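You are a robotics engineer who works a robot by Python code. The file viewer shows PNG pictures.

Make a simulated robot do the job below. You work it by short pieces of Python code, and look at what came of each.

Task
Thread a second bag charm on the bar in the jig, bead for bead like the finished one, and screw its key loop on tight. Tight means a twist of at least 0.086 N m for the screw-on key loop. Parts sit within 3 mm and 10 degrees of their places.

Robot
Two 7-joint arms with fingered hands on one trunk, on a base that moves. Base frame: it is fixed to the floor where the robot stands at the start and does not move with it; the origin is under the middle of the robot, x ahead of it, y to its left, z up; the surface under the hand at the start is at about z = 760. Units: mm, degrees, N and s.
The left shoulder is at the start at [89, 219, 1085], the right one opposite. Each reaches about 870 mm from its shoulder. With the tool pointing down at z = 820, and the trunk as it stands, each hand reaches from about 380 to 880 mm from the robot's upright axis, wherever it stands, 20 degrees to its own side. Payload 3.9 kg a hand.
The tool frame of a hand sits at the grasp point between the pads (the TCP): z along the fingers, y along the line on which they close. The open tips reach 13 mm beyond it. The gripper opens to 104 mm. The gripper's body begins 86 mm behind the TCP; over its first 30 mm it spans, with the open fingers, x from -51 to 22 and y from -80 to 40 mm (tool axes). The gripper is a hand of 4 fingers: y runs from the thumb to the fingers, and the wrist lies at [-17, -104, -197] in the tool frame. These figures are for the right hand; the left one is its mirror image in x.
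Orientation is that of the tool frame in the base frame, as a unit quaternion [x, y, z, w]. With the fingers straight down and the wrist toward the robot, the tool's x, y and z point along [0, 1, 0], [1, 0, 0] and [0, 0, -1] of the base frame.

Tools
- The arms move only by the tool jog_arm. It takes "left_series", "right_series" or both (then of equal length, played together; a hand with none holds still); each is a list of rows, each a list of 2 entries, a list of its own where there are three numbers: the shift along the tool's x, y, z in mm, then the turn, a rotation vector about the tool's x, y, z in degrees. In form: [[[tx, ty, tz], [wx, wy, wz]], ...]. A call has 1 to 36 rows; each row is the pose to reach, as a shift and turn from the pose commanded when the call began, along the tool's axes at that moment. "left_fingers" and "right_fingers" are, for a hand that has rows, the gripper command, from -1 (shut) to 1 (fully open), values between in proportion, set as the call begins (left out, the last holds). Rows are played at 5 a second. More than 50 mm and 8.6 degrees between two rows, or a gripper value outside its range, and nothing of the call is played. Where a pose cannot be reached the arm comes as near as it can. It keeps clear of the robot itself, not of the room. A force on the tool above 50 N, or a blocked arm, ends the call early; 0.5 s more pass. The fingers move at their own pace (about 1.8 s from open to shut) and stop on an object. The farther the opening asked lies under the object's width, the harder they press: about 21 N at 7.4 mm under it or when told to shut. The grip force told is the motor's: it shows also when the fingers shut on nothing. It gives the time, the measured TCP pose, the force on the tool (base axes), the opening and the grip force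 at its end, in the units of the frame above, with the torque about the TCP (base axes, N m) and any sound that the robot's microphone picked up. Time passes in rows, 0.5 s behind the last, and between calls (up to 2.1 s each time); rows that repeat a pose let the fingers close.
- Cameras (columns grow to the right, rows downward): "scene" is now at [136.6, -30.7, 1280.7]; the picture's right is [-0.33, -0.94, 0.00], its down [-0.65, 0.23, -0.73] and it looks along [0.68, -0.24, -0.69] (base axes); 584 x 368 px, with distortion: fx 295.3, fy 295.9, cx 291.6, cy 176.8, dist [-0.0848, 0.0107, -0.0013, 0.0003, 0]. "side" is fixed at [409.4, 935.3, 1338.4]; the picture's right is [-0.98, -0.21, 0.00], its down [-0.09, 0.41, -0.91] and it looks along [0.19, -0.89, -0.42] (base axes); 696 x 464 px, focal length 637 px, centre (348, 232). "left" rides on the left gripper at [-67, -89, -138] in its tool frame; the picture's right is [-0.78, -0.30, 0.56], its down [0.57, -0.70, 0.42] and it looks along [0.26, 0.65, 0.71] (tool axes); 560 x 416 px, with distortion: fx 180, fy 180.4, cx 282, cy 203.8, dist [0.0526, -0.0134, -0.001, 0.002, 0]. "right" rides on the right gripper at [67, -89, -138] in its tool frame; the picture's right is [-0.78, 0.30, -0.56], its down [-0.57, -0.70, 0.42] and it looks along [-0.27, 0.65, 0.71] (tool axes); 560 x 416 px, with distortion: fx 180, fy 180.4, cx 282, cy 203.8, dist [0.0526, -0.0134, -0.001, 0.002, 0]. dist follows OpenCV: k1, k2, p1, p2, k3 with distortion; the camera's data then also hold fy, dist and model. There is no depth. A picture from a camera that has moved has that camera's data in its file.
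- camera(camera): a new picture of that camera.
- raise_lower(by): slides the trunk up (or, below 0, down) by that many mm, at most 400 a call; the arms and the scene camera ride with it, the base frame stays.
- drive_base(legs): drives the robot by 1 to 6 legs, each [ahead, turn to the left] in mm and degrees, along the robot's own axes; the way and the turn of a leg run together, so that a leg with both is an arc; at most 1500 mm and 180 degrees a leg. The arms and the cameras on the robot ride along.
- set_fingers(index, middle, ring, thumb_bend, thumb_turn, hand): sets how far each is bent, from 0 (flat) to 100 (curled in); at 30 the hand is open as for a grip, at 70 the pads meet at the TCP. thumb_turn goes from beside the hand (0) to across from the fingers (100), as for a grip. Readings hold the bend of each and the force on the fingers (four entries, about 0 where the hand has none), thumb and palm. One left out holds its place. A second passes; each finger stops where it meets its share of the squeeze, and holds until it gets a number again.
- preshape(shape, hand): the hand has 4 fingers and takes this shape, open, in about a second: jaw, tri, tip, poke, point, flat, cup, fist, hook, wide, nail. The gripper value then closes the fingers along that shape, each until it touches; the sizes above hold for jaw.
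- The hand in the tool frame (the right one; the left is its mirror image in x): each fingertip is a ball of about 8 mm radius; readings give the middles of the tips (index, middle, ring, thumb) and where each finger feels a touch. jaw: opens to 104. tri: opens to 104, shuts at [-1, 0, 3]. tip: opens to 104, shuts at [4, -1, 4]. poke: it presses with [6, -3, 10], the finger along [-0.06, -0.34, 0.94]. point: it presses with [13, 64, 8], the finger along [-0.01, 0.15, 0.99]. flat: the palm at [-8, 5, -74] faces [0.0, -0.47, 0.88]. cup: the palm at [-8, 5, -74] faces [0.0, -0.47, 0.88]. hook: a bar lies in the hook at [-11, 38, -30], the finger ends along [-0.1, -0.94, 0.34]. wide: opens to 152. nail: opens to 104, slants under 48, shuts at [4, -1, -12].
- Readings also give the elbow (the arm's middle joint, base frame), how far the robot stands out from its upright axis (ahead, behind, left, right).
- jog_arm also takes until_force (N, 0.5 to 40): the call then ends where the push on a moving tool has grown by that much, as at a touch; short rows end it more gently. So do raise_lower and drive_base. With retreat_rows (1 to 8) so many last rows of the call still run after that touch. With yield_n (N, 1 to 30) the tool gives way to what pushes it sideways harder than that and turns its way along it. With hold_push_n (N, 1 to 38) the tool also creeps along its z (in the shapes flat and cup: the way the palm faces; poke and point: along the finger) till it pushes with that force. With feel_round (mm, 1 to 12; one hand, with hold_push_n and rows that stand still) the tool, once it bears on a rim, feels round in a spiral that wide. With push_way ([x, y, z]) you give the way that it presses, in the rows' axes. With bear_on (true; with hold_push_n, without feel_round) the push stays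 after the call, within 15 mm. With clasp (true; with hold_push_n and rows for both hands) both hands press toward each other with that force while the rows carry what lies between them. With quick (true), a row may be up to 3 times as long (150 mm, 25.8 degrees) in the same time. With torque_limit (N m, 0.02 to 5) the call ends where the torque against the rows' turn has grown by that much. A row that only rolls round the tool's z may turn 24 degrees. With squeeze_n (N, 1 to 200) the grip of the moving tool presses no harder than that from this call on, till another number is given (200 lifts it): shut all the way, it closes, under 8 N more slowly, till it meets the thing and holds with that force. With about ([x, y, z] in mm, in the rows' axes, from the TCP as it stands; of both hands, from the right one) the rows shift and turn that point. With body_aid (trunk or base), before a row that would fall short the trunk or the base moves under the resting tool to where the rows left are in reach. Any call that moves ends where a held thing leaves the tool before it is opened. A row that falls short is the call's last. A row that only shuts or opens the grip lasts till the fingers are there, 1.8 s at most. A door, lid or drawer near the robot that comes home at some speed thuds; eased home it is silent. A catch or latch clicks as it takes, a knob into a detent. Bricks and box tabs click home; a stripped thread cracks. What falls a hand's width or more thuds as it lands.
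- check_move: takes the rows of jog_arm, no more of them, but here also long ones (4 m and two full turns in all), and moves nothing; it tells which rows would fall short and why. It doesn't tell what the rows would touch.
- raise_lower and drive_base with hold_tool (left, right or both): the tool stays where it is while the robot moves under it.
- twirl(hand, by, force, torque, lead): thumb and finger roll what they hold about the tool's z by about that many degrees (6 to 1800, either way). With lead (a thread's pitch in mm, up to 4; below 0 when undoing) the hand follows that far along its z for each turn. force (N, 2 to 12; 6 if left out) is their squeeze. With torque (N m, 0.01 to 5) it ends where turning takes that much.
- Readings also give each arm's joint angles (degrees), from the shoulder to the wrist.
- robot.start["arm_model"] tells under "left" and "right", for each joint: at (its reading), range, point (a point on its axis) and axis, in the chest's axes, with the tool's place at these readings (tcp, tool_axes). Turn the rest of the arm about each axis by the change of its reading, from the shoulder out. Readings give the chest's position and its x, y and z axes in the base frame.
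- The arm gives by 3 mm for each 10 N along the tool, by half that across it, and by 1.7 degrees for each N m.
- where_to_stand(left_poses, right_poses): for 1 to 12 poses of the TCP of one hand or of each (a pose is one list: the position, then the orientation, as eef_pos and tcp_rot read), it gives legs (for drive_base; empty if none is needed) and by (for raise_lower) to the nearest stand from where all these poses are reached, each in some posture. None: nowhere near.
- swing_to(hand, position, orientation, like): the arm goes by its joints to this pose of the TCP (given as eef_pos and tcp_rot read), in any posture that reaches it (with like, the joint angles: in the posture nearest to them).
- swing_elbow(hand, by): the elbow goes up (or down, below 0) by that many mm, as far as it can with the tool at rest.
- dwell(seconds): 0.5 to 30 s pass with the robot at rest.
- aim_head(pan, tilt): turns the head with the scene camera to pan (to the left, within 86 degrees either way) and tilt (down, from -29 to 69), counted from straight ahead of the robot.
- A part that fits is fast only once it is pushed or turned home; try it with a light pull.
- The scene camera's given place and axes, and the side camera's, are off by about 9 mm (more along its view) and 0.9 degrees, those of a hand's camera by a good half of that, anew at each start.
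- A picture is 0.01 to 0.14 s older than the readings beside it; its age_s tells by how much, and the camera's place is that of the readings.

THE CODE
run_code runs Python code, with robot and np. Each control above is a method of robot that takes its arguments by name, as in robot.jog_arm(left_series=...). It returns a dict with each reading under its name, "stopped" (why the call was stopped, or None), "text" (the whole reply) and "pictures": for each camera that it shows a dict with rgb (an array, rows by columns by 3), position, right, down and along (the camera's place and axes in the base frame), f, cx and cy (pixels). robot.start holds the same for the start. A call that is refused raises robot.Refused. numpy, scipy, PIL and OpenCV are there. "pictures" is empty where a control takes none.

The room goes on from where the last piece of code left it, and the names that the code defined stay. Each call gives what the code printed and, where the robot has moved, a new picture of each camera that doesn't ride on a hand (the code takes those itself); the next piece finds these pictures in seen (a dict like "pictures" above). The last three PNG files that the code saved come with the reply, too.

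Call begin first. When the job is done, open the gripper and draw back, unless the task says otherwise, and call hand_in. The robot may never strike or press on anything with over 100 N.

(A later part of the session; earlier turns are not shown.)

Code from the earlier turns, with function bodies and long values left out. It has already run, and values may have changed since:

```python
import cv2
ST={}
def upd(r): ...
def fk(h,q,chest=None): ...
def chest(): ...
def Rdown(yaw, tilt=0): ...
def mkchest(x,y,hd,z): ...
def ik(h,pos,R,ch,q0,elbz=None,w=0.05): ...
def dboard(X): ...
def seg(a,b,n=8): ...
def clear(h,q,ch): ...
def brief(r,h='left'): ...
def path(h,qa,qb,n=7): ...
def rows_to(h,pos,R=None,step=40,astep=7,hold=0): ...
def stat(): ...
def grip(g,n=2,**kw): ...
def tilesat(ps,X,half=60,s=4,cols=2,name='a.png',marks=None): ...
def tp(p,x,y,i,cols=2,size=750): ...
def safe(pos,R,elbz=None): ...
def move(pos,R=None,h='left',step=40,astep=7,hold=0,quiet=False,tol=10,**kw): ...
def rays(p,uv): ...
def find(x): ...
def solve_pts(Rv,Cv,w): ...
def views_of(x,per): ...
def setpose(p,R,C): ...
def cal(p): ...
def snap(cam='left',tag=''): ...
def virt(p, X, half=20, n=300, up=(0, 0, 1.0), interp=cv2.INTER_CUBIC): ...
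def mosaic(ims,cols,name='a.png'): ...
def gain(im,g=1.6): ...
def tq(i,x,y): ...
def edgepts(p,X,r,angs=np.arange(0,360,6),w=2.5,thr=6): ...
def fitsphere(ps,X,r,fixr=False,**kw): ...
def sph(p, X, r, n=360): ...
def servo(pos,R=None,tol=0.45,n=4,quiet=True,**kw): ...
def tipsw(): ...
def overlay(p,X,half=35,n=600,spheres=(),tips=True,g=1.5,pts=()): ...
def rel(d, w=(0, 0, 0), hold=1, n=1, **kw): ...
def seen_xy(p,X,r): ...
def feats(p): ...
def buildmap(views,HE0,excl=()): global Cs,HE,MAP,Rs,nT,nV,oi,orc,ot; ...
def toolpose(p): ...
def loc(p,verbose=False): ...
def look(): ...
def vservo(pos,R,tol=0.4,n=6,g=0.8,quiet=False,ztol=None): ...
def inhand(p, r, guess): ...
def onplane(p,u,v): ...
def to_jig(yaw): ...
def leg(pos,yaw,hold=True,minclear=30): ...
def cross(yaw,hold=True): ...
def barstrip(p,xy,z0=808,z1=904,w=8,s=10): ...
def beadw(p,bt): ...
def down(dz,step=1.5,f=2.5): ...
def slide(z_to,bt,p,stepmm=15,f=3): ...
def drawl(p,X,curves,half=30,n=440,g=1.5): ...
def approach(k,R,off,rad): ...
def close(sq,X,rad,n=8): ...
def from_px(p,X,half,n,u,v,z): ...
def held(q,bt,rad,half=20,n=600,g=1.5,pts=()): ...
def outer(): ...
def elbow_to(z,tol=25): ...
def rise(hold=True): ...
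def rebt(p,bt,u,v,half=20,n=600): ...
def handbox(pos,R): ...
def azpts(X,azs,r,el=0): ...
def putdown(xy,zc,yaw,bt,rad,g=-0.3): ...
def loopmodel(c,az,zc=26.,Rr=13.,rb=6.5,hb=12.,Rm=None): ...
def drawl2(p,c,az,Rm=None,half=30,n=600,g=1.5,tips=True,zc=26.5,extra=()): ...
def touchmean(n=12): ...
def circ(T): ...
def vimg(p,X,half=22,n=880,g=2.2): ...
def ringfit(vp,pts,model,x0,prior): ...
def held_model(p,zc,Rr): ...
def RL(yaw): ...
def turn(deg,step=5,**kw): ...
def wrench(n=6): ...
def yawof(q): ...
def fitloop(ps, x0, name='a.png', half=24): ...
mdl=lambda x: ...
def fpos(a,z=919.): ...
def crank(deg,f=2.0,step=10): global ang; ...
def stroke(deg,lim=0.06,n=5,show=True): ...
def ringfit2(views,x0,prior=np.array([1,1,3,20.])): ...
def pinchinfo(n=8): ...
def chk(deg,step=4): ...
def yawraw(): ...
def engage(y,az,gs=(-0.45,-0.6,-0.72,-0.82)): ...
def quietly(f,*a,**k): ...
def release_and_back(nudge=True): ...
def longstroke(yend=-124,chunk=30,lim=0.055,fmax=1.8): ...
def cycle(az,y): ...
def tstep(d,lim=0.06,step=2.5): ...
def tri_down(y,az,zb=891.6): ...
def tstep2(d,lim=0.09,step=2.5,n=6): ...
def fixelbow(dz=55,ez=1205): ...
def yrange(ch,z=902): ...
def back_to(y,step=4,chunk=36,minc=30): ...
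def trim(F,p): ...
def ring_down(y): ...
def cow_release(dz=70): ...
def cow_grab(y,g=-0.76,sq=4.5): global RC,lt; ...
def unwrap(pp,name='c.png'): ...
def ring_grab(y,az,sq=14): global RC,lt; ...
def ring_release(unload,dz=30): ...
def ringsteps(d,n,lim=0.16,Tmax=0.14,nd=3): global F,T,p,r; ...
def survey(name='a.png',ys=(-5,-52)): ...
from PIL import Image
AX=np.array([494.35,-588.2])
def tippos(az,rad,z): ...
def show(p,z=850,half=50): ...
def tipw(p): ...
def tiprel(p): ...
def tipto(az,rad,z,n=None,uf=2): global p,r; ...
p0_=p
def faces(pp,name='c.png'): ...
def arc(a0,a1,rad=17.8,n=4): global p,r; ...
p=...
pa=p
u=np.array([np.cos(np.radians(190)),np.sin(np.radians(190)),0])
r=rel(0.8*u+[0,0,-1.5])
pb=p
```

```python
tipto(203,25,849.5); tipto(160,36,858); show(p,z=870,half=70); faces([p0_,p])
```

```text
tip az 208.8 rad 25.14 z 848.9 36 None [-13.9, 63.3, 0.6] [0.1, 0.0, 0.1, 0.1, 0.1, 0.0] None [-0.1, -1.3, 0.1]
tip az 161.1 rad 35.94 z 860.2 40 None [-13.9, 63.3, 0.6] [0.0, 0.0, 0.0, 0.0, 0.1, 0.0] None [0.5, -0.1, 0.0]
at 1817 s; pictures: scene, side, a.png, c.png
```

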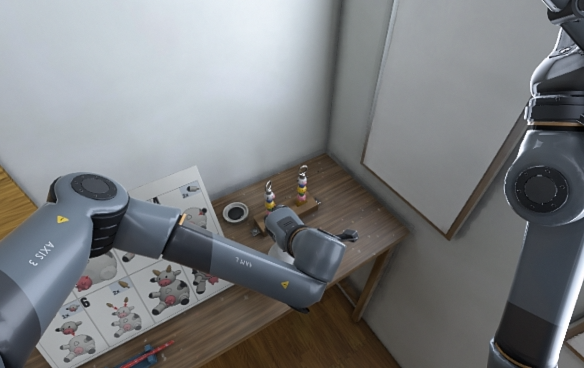

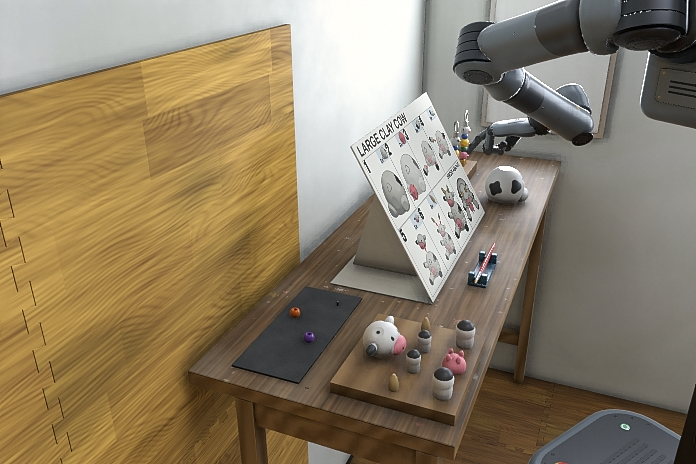

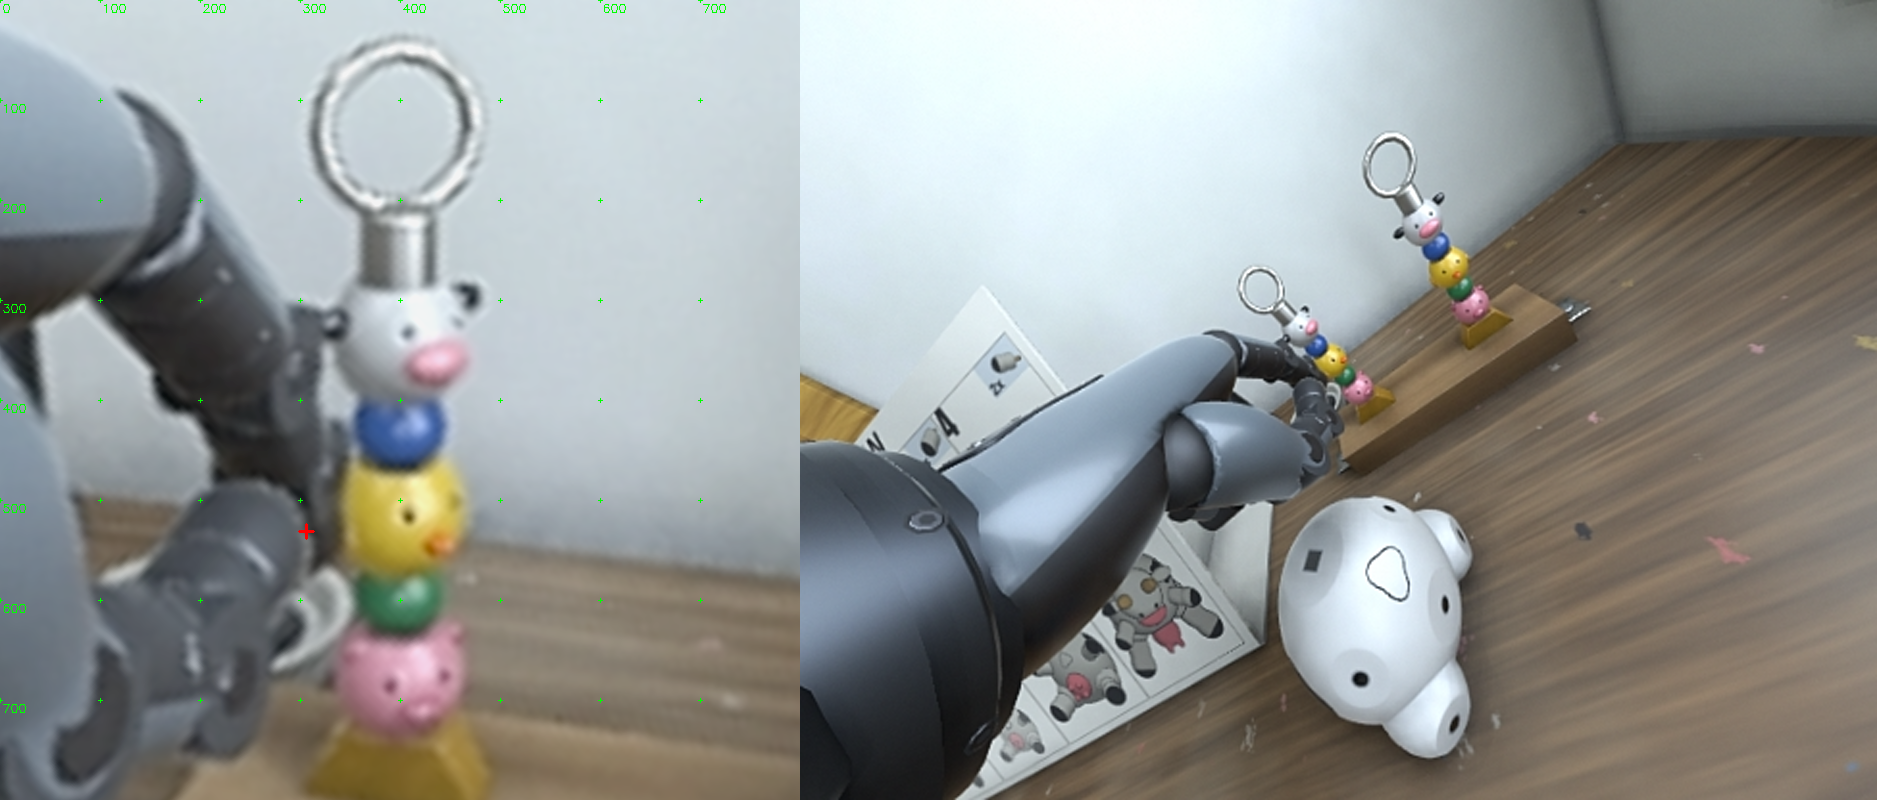

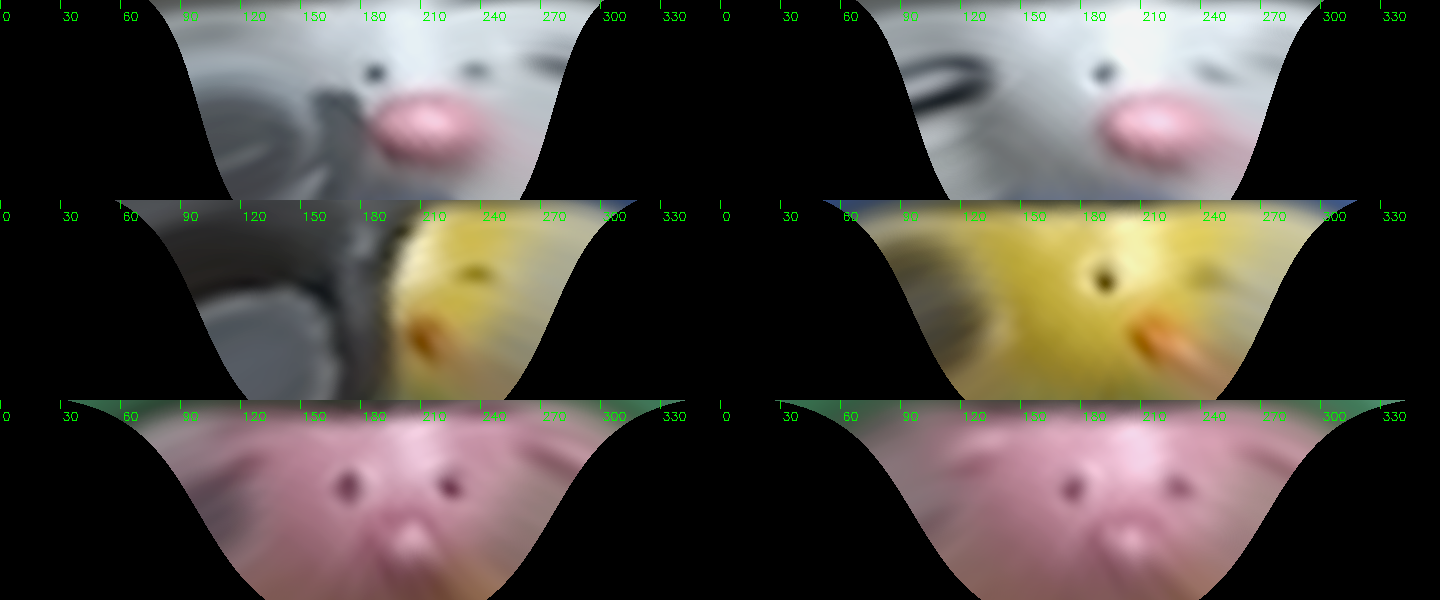

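```python
TIP=np.array(ST['left_fingertips'][0]); lt=TIP.copy(); RC=tipw(p)
tipto(130,38,868)
r=turn(-12,step=3); p=look(); stat(); print(tiprel(p))
tipto(100,31,857); tipto(87,25,850.5); tipto(87,22,850)
show(p,z=870,half=70); faces([p0_,p])
s=robot.camera(camera='side')['pictures']['side']['rgb']; Image.fromarray(cv2.resize(s[90:220,420:580],None,fx=6,fy=6,interpolation=cv2.INTER_CUBIC)).save('b.png')
```

```text
tip az 127.4 rad 38.36 z 867.5 45 None [-13.9, 63.3, 0.6] [0.0, 0.1, 0.0, 0.0, 0.0, 0.0] None [0.4, -0.4, 0.2]
yaw -22.2 t 1820.3 stop None | pos [417.8, -521.2, 848.6] F [-0.4, -0.6, -0.3] T [0.01, -0.02, 0.02] open 0.0 grip 0.1
["left joints allow a turn about the tool's z of: [290.0, -60.0]"]
q [73.5, 36.1, -110.1, 112.1, 17.2, -91.3, 133.7] elb [472.4, -209.4, 1170.3] chest z 1221.6 {'upper': 124, 'fore': 119, 'wrist': 98, 'cam': 202, 'hand': 53}
(np.float64(128.61058217454172), np.float64(39.43825364600535), np.float64(867.3140375894419))
tip az 100.7 rad 30.28 z 857.6 41 None [-13.9, 63.3, 0.6] [0.0, 0.0, 0.1, 0.0, 0.1, 0.0] None [1.2, 0.2, 0.9]
tip az 84.0 rad 24.90 z 849.9 33 None [-13.9, 63.3, 0.6] [0.0, 0.1, 0.0, 0.0, 0.0, 0.0] None [-0.3, 0.3, 0.8]
tip az 85.7 rad 22.53 z 850.8 35 None [-13.9, 63.3, 0.6] [0.0, 0.0, 0.1, 0.0, 0.1, 0.2] None [0.5, 0.3, 0.3]
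at 1824 s; pictures: scene, side, a.png, c.png, b.png
```

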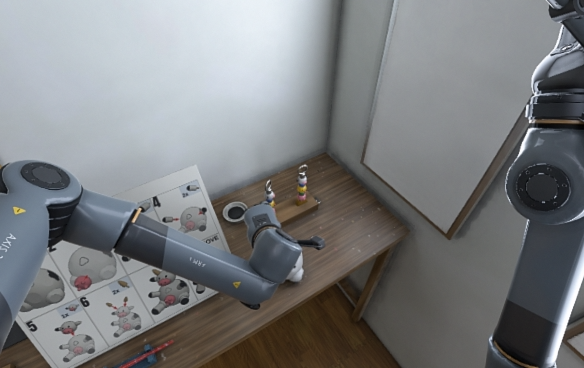

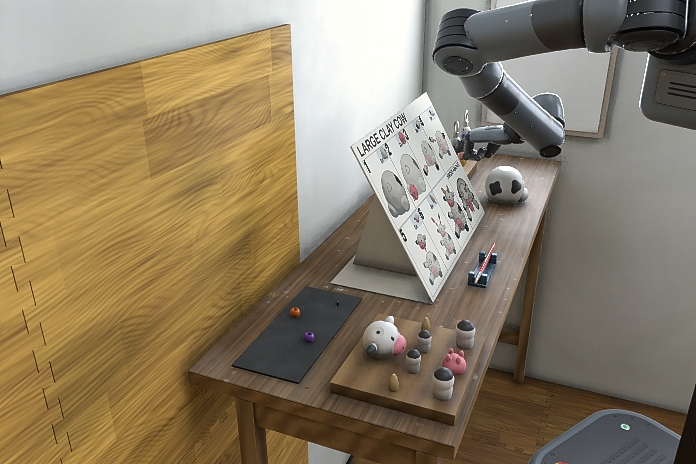

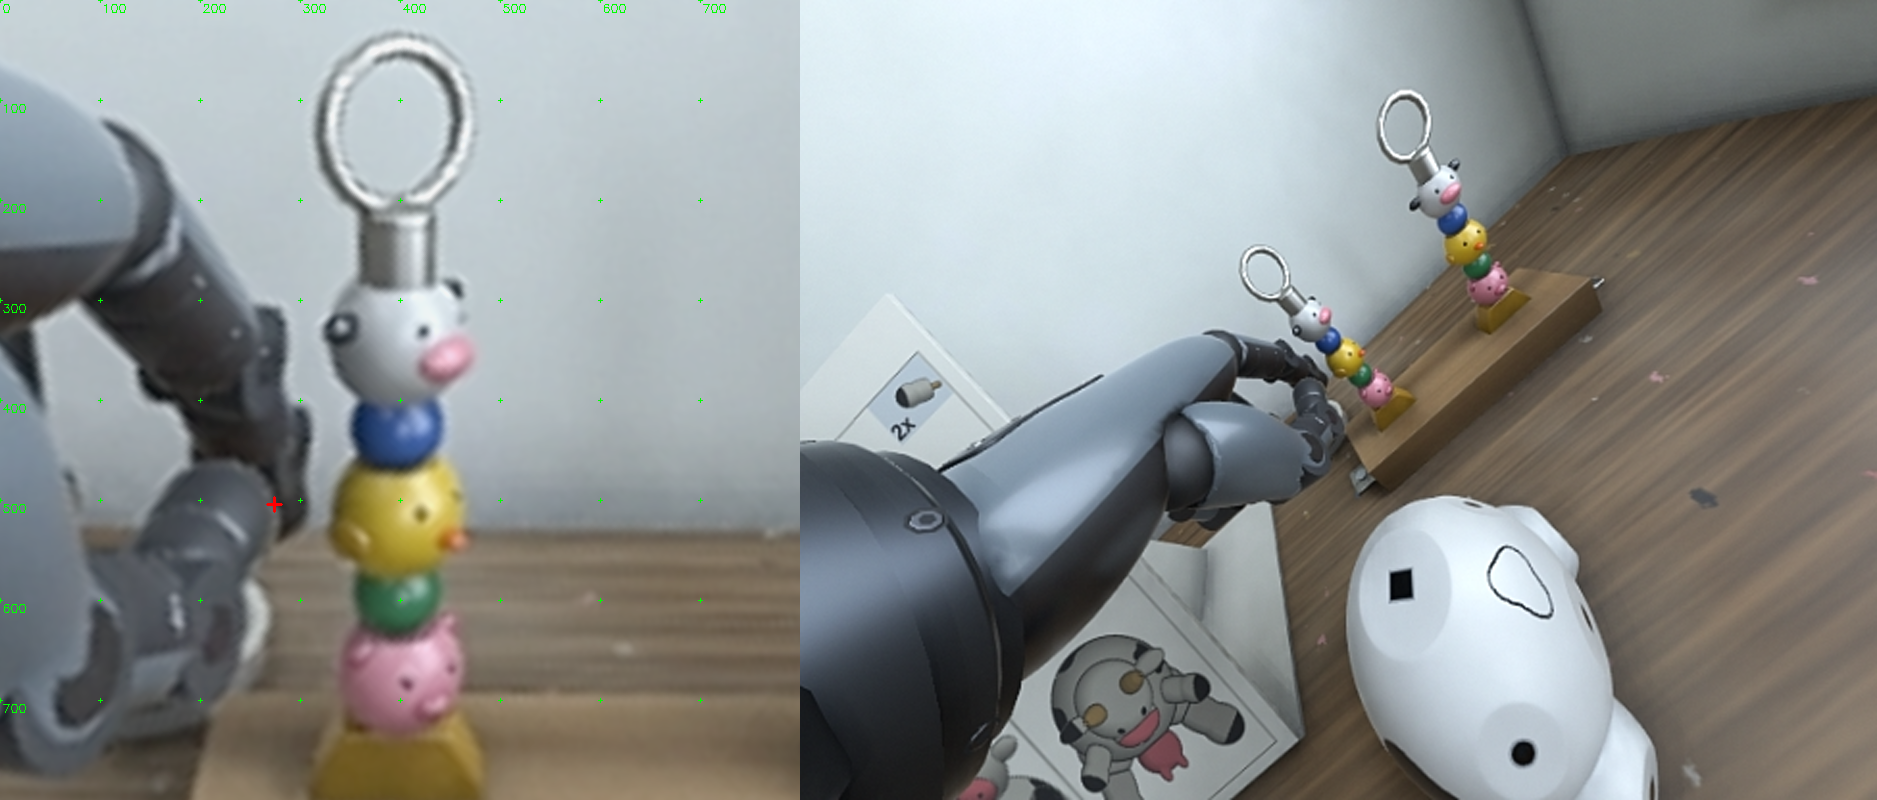

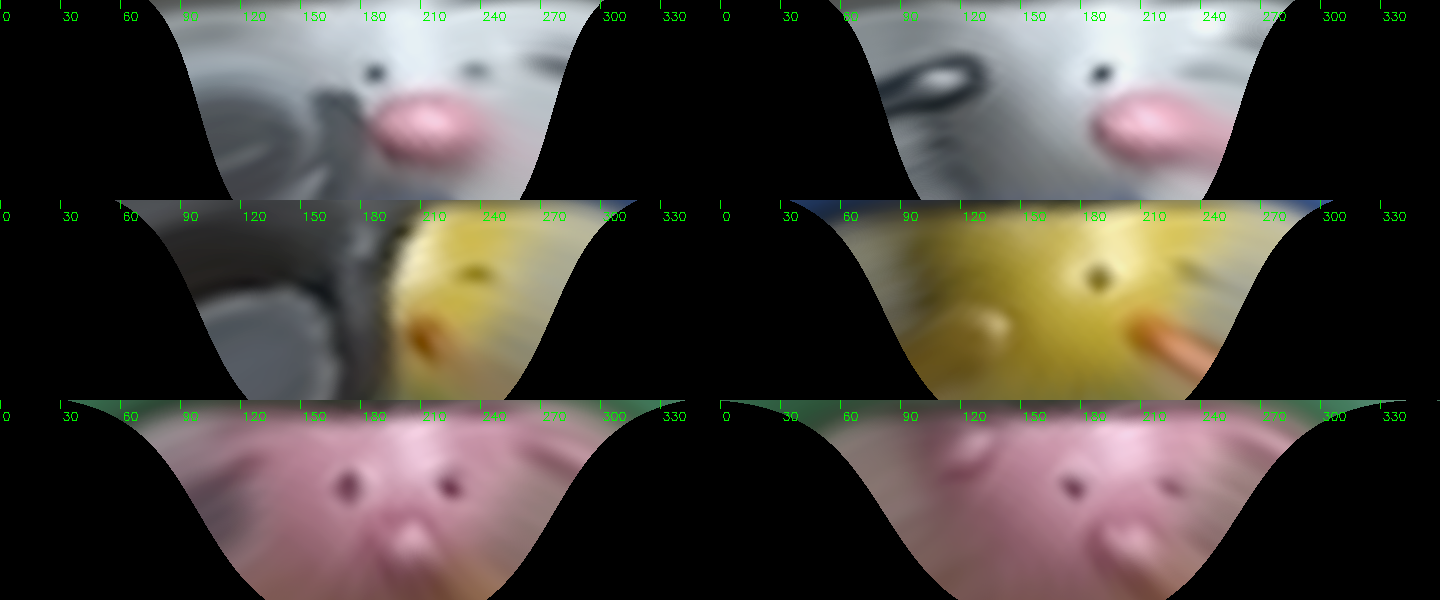

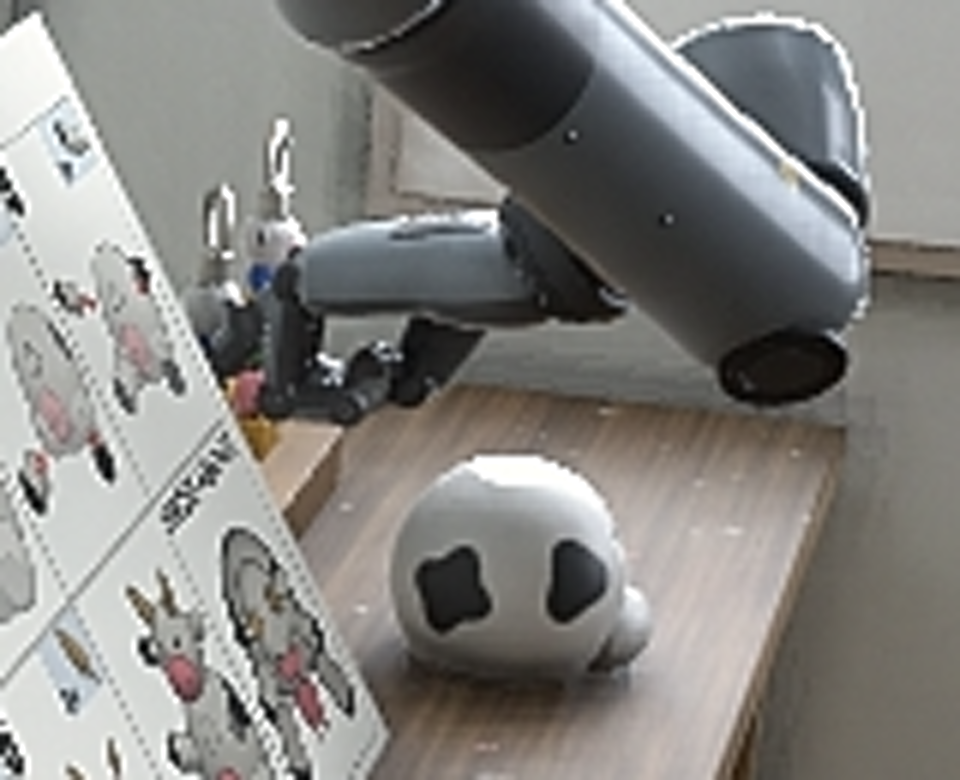

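```python
u=np.array([np.cos(np.radians(87)),np.sin(np.radians(87)),0])
r=rel(-2.5*u+[0,0,-2],n=3)
for i in range(9):
    r=rel(-0.7*u); ff=[r['left_finger forces'][0]]+[upd(robot.dwell(seconds=0.5))['left_finger forces'][0] for k in range(2)]
    p=look(); print(i,'az %.1f rad %.2f z %.1f'%tiprel(p),p['nin'],ff,r.get('left_touch'),ST['left_fingertips'][0])
    if np.mean(ff)>0.8: break
pa=p
lt=p['Rt'].inv().apply(np.r_[AX,849]-p['tcp']); print(lt)
r=turn(10,step=2,until_force=3); p=look(); print('az %.1f rad %.2f z %.1f'%tiprel(p),r['left_finger forces'],r.get('left_touch'))
show(p,z=870,half=70); faces([pa,p])
```

```text
0 az 90.6 rad 18.72 z 848.3 42 [0.3, 0.2, 0.4] None [-13.9, 63.3, 0.6]
1 az 90.7 rad 18.69 z 848.4 35 [0.3, 0.1, 0.2] None [-13.9, 63.3, 0.6]
2 az 93.3 rad 18.59 z 848.1 35 [0.5, 0.4, 0.3] [[-19.9, 63.5, 1.0], None, None, None] [-13.0, 61.9, 0.3]
3 az 89.4 rad 18.42 z 848.8 27 [0.5, 0.2, 0.3] [[-20.2, 63.0, 1.9], None, None, None] [-12.7, 63.2, -0.2]
4 az 93.6 rad 17.61 z 850.3 32 [0.5, 0.6, 0.4] [[-19.3, 63.0, 1.5], None, None, None] [-12.9, 62.2, -2.3]
5 az 93.3 rad 17.75 z 848.2 41 [0.4, 0.4, 0.3] [[-18.9, 64.0, 1.6], None, None, None] [-12.9, 62.5, 0.1]
6 az 90.1 rad 15.78 z 848.9 19 [0.5, 0.4, 0.7] [[-20.8, 63.5, 0.3], None, None, None] [-13.0, 63.3, 0.2]
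7 az 92.9 rad 16.49 z 847.6 29 [0.7, 0.6, 0.7] [[-19.3, 64.5, 1.1], None, None, None] [-12.8, 62.3, 0.5]
8 az 92.0 rad 16.03 z 848.4 34 [2.0, 2.1, 2.3] [[-18.7, 65.5, 1.1], None, None, None] [-12.8, 62.3, 0.5]
[-27.46  68.69   1.79]
yaw -11.8 t 1841.0 stop None | pos [436.1, -548.6, 830.2] F [0.4, 0.7, 0.5] T [-0.02, -0.04, 0.06] open 0.0 grip 0.0
["left joints allow a turn about the tool's z of: [290.0, -60.0]"]
az 101.5 rad 15.27 z 848.3 [0.9, 0.1, 0.0, 0.0, 0.0, 0.0] [[-18.2, 67.3, 1.9], None, None, None]
at 1841 s; pictures: scene, side, a.png, c.png
```

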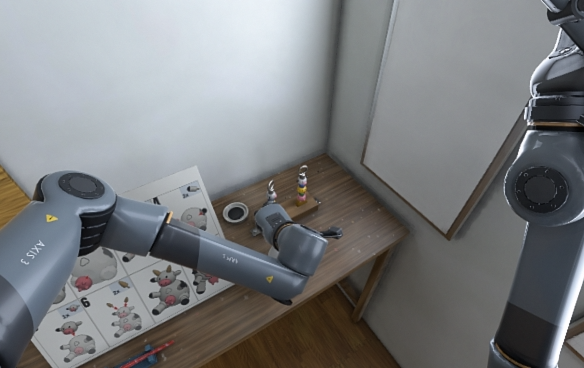

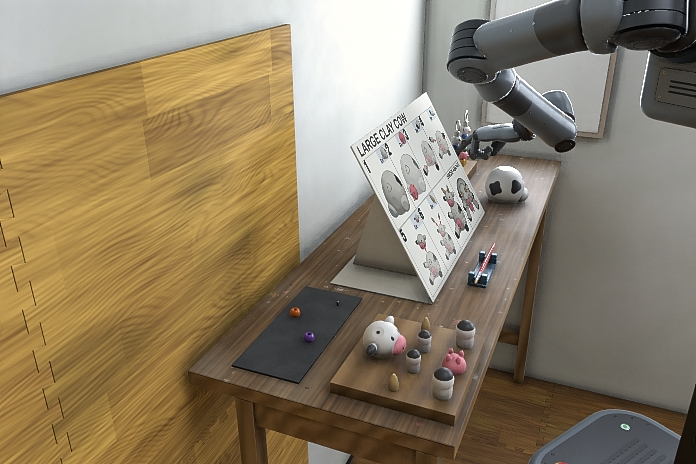

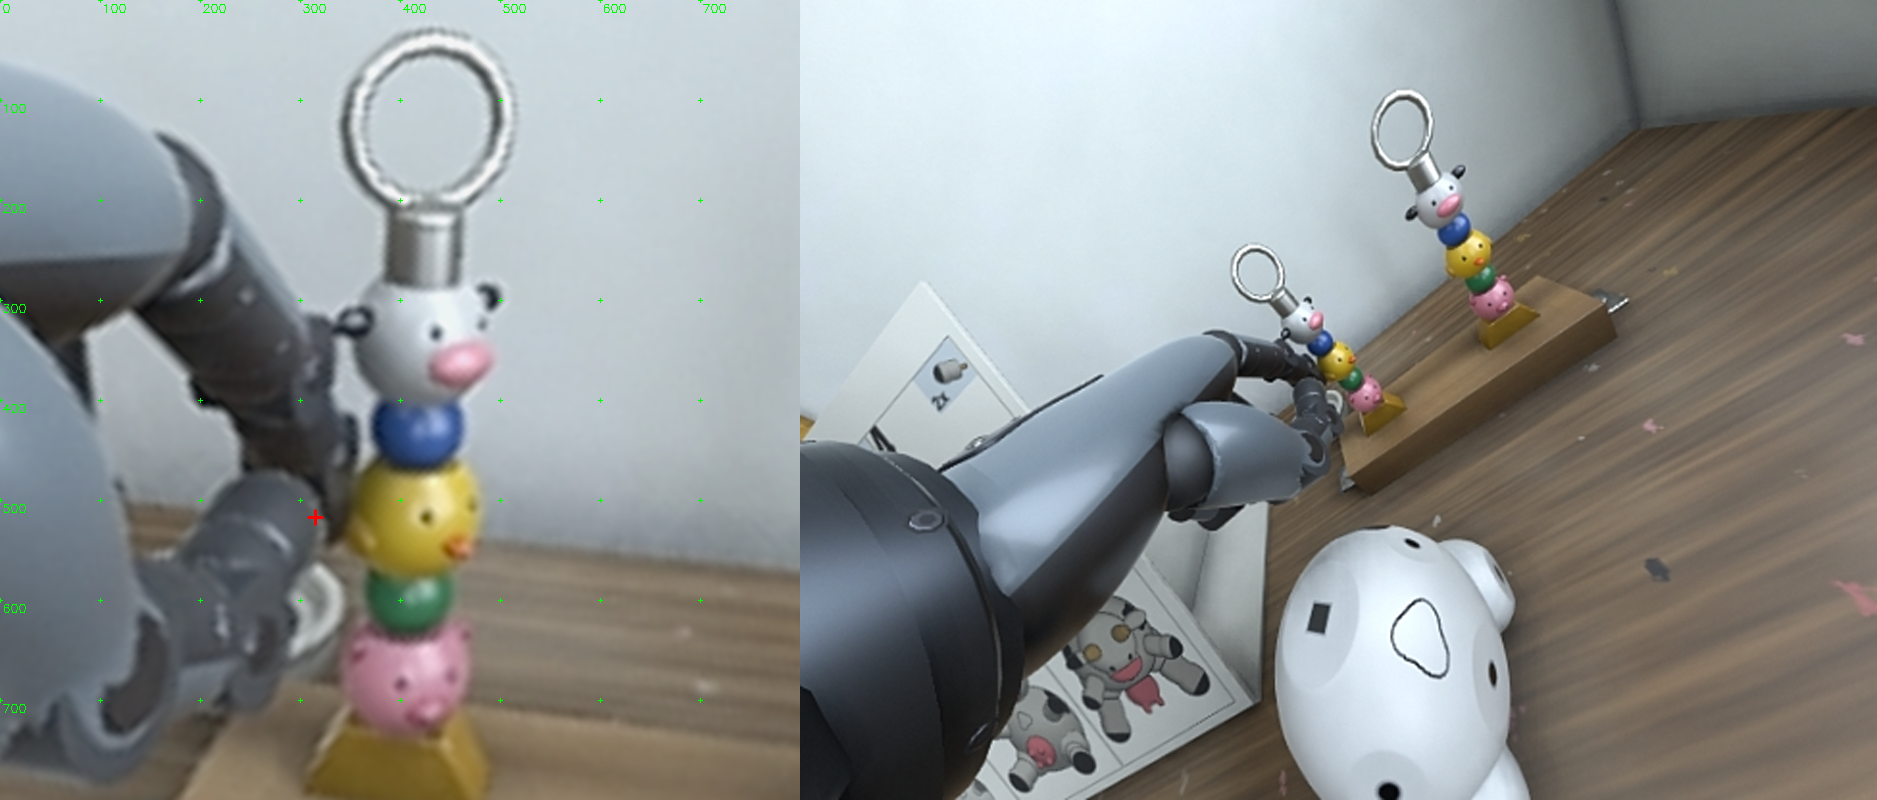

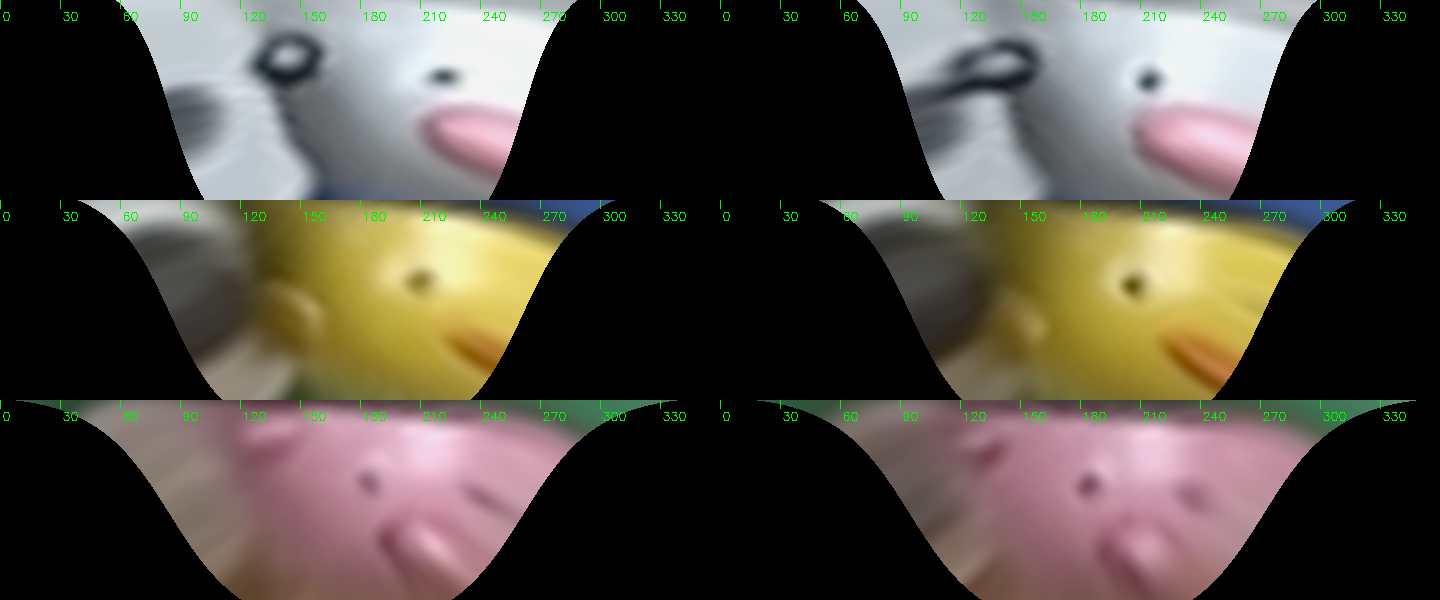

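```python
pa=p
for k in range(2):
    r=turn(8,step=2,until_force=3); p=look(); print('az %.1f rad %.2f z %.1f'%tiprel(p),r['left_finger forces'],r.get('left_touch'),r['left_fingertips'][0])
    if k==0: pb=p
mosaic([vimg(q,np.r_[AX,870],half=70,n=600,g=1.2)[1] for q in (pa,pb,p)],3,'a.png')
```

```text
yaw -3.6 t 1842.2 stop None | pos [431.3, -556.9, 829.7] F [0.0, 1.7, -0.6] T [-0.05, 0.0, 0.12] open 96.0 grip 0.1
["left joints allow a turn about the tool's z of: [290.0, -50.0]"]
az 111.5 rad 16.20 z 848.3 [2.0, 0.0, 0.0, 0.0, 0.0, 0.0] [[-16.9, 65.4, 0.9], None, None, None] [-12.5, 61.5, -0.4]
yaw 4.1 t 1843.5 stop None | pos [427.1, -565.7, 829.0] F [-0.1, 1.1, 1.0] T [-0.03, -0.03, 0.08] open 96.0 grip 0.1
["left joints allow a turn about the tool's z of: [230.0, -50.0]"]
az 119.3 rad 15.63 z 848.7 [1.7, 0.0, 0.1, 0.0, 0.0, 0.0] [[-17.4, 63.8, -0.1], None, None, None] [-13.0, 62.0, -0.8]
at 1844 s; pictures: scene, side, a.png
```

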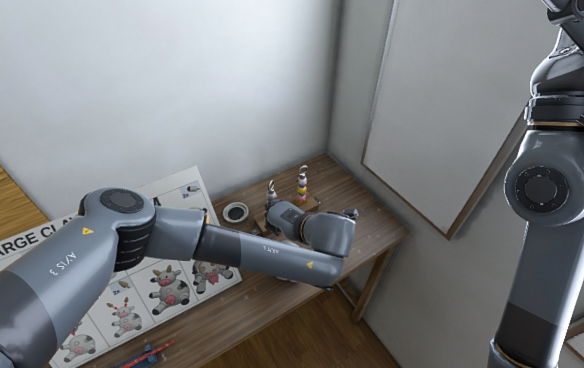

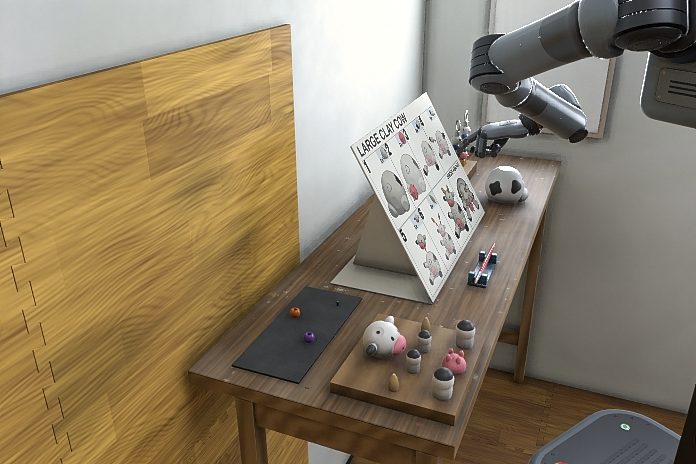

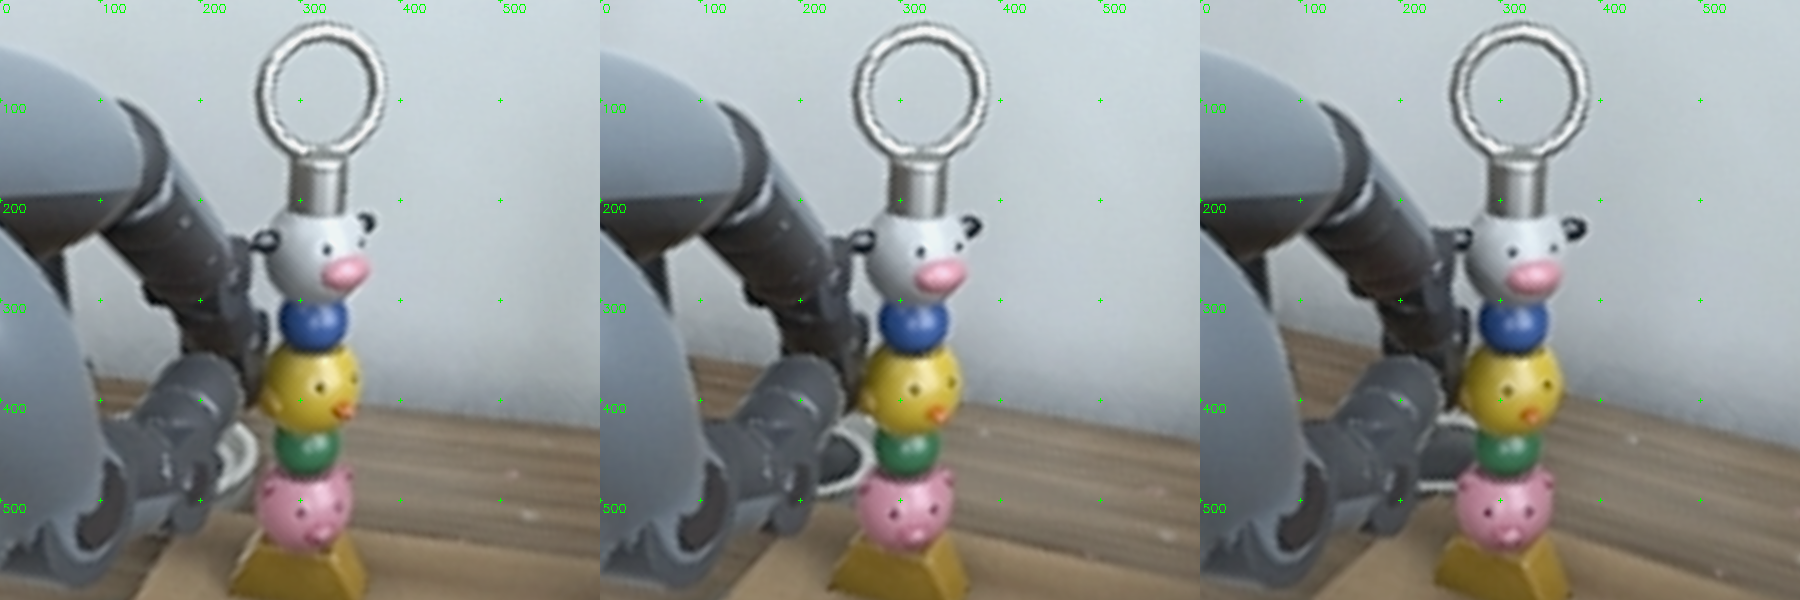

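```python
tipto(120,24,850,uf=3); tipto(135,40,865); p1_=p
tipto(160,55,930)
r=rel([0,0,70],n=6,until_force=3); stat()
mosaic([vimg(p1_,np.r_[AX,870],half=70,n=600,g=1.2)[1]],1,'a.png'); faces([p0_,p1_])
R=Rdown(0); lt=np.array([2.2,1.3,3.7])
r=move(np.r_[AX,1010]-R.apply(lt),R,step=20,astep=4); stat()
r=upd(robot.preshape(shape='tri',hand='left')); r=grip(-0.05,6,squeeze_n=3); print(r['left_fingertips'],r['left_opening'])
```

```text
tip az 117.3 rad 22.53 z 849.5 32 None [-13.1, 62.0, 0.3] [0.0, 0.0, 0.0, 0.1, 0.0, 0.1] None [-0.2, 0.1, 0.4]
tip az 137.7 rad 42.23 z 864.9 23 None [-13.0, 62.1, -1.3] [0.0, 0.1, 0.1, 0.1, 0.0, 0.1] None [0.2, 0.1, -0.1]
tip az 159.3 rad 54.44 z 931.5 52 None [-13.0, 62.1, -1.3] [0.0, 0.0, 0.0, 0.1, 0.1, 0.1] None [-0.3, 0.2, -0.6]
q [89.1, 23.7, -94.8, 106.9, 55.0, -114.7, 145.4] elb [434.9, -289.9, 1235.8] chest z 1223.2 {'upper': 192, 'fore': 200, 'wrist': 212, 'cam': 313, 'hand': 114}
t 1856.0 stop None | pos [492.7, -590.9, 1014.5] F [0.1, 0.0, 0.8] T [0.04, 0.04, 0.0] open 96.0 grip 0.1
q [94.0, 37.9, -92.7, 96.9, 65.4, -90.3, 122.0] elb [466.7, -236.5, 1284.1] chest z 1222.8 {'upper': 221, 'fore': 193, 'wrist': 148, 'cam': 255, 'hand': 87}
[[-9.8, 32.1, 4.3], [11.0, 33.6, 3.7], [29.7, -6.7, -53.4], [0.2, -33.8, 2.6]] 49.4
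at 1859 s; pictures: scene, side, a.png, c.png
```

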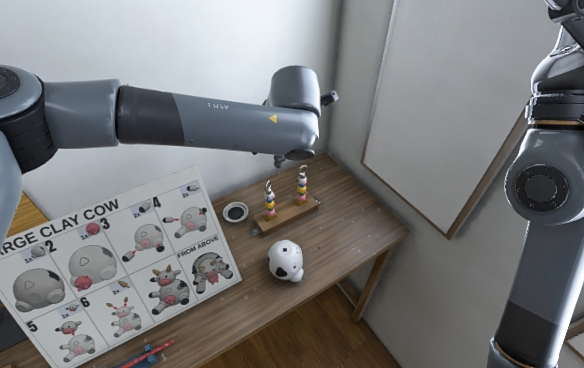

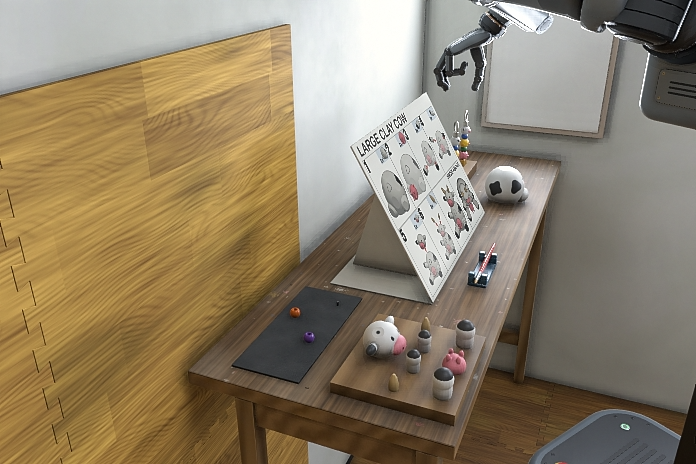

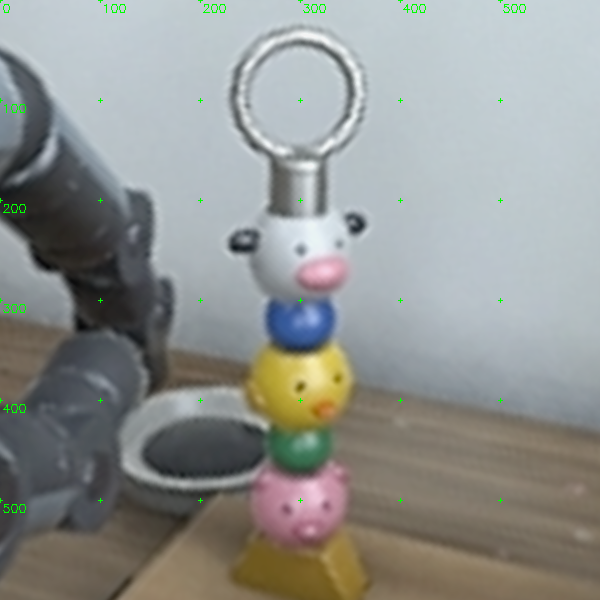

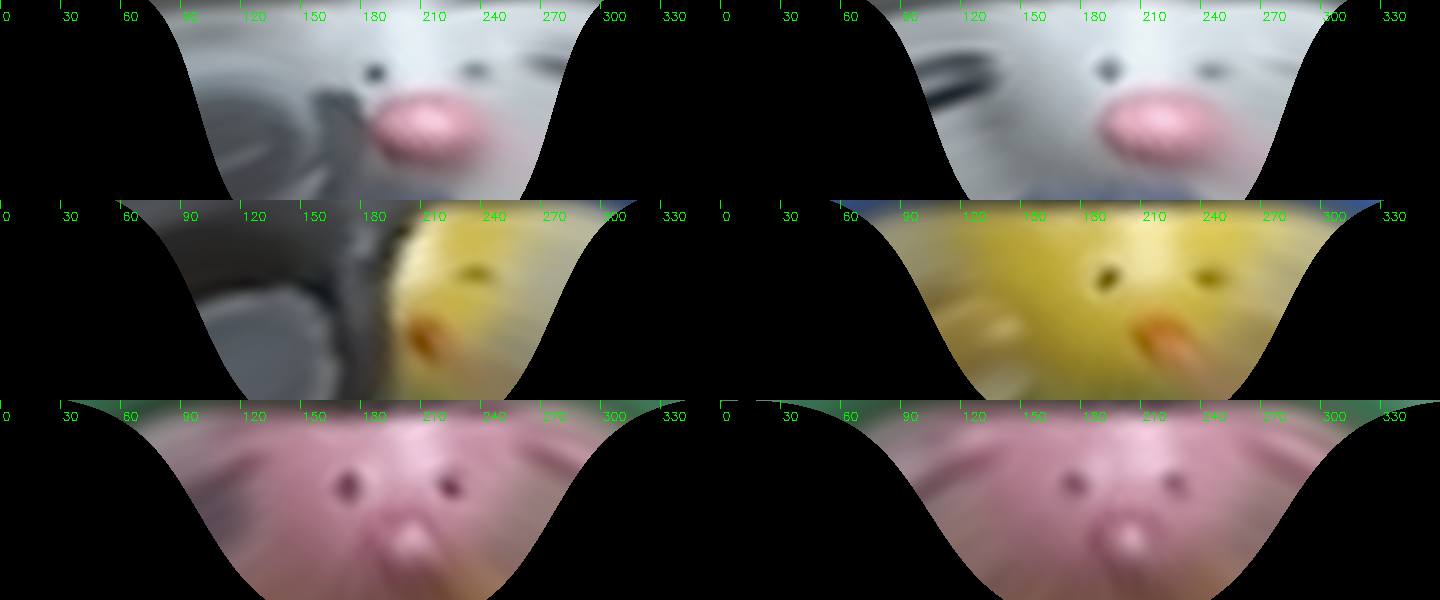

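```python
fixelbow(5,1235)
r=rel([0,0,-55],n=5,until_force=2); assert not r['stopped']
pa=cow_grab(0)
mosaic([vimg(pa,np.r_[AX,865],half=60,n=700,g=1.3)[1]],1,'a.png'); faces([pa])
```

```text
[ 83.  37. -80.  97.  56. -99. 117.] 86
q [83.1, 36.8, -79.8, 96.6, 55.7, -99.1, 117.3] elb [473.2, -229.9, 1233.7] chest z 1222.7 {'upper': 174, 'fore': 172, 'wrist': 150, 'cam': 257, 'hand': 86}
198.64824882548845
vservo 3 nin 58 err [ 0.01 -0.22  0.24] [ 0.26 -0.   -0.08] F [-1.1, 0.1, 0.3] ff [0.1, 0.0, 0.0, 0.0, 0.0, 0.1]
q [73.0, 29.8, -88.3, 87.5, 45.1, -88.7, 121.8] elb [455.7, -238.7, 1167.1] chest z 1223.1 {'upper': 129, 'fore': 104, 'wrist': 113, 'cam': 218, 'hand': 88}
19.8 [[-8.4, 17.1, 4.3], [11.0, 17.8, 3.6], [29.8, -5.8, -59.9], [-0.1, -17.8, 2.0]] [1.0, 0.6, 0.0, 0.0, 1.6, 0.1] [[-10.6, 12.9, 1.2], [9.1, 11.9, 3.4], None, [-1.1, -12.7, 5.5]] [-0.08, 0.03, -0.14]
at 1876 s; pictures: scene, side, a.png, c.png
```

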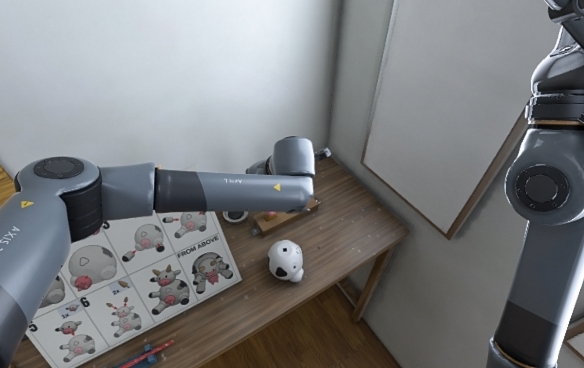

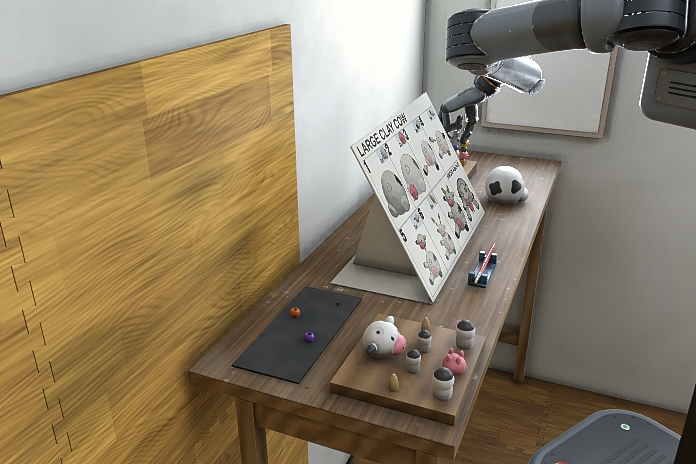

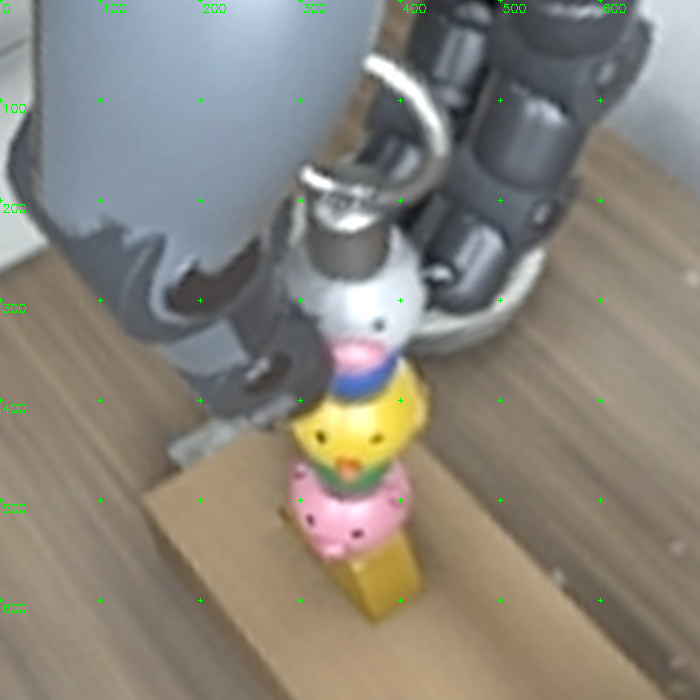

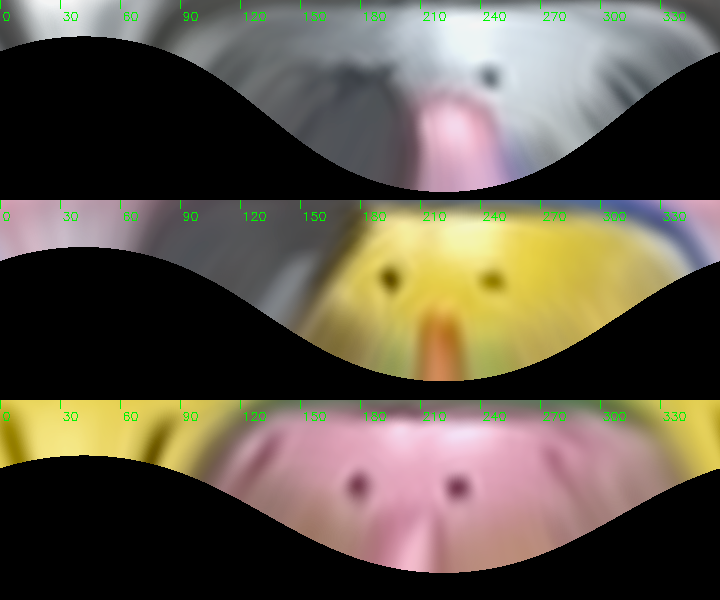

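```python
r=grip(-0.81,4,squeeze_n=4.5); print(r['left_finger forces'],r['left_mean force'])
pp=[pa]
for k in range(2):
    r,p,T,F=tstep2(10,lim=0.06,step=2,n=2); pp.append(p)
mosaic([vimg(q,np.r_[AX,865],half=60,n=560,g=1.3)[1] for q in pp],3,'a.png'); unwrap(pp)
```

```text
[0.9, 1.1, 0.0, 0.0, 1.9, 0.1] [-0.45, 0.04, 0.22]
y 9.9 Tz -0.017 [-0.06, 0.01, 0.0] F [-0.27  0.39  0.52] ff [0.9, 0.7, 0.0, 0.0, 1.6, 0.0] err [-0.1  0.2  0.4] 31 []
y 20.2 Tz -0.017 [-0.02, 0.0, -0.03] F [0.19 0.36 0.16] ff [1.4, 0.8, 0.0, 0.1, 2.0, 0.1] err [-1.3 -0.1  0.7] 32 []
at 1882 s; pictures: scene, side, a.png, c.png
```

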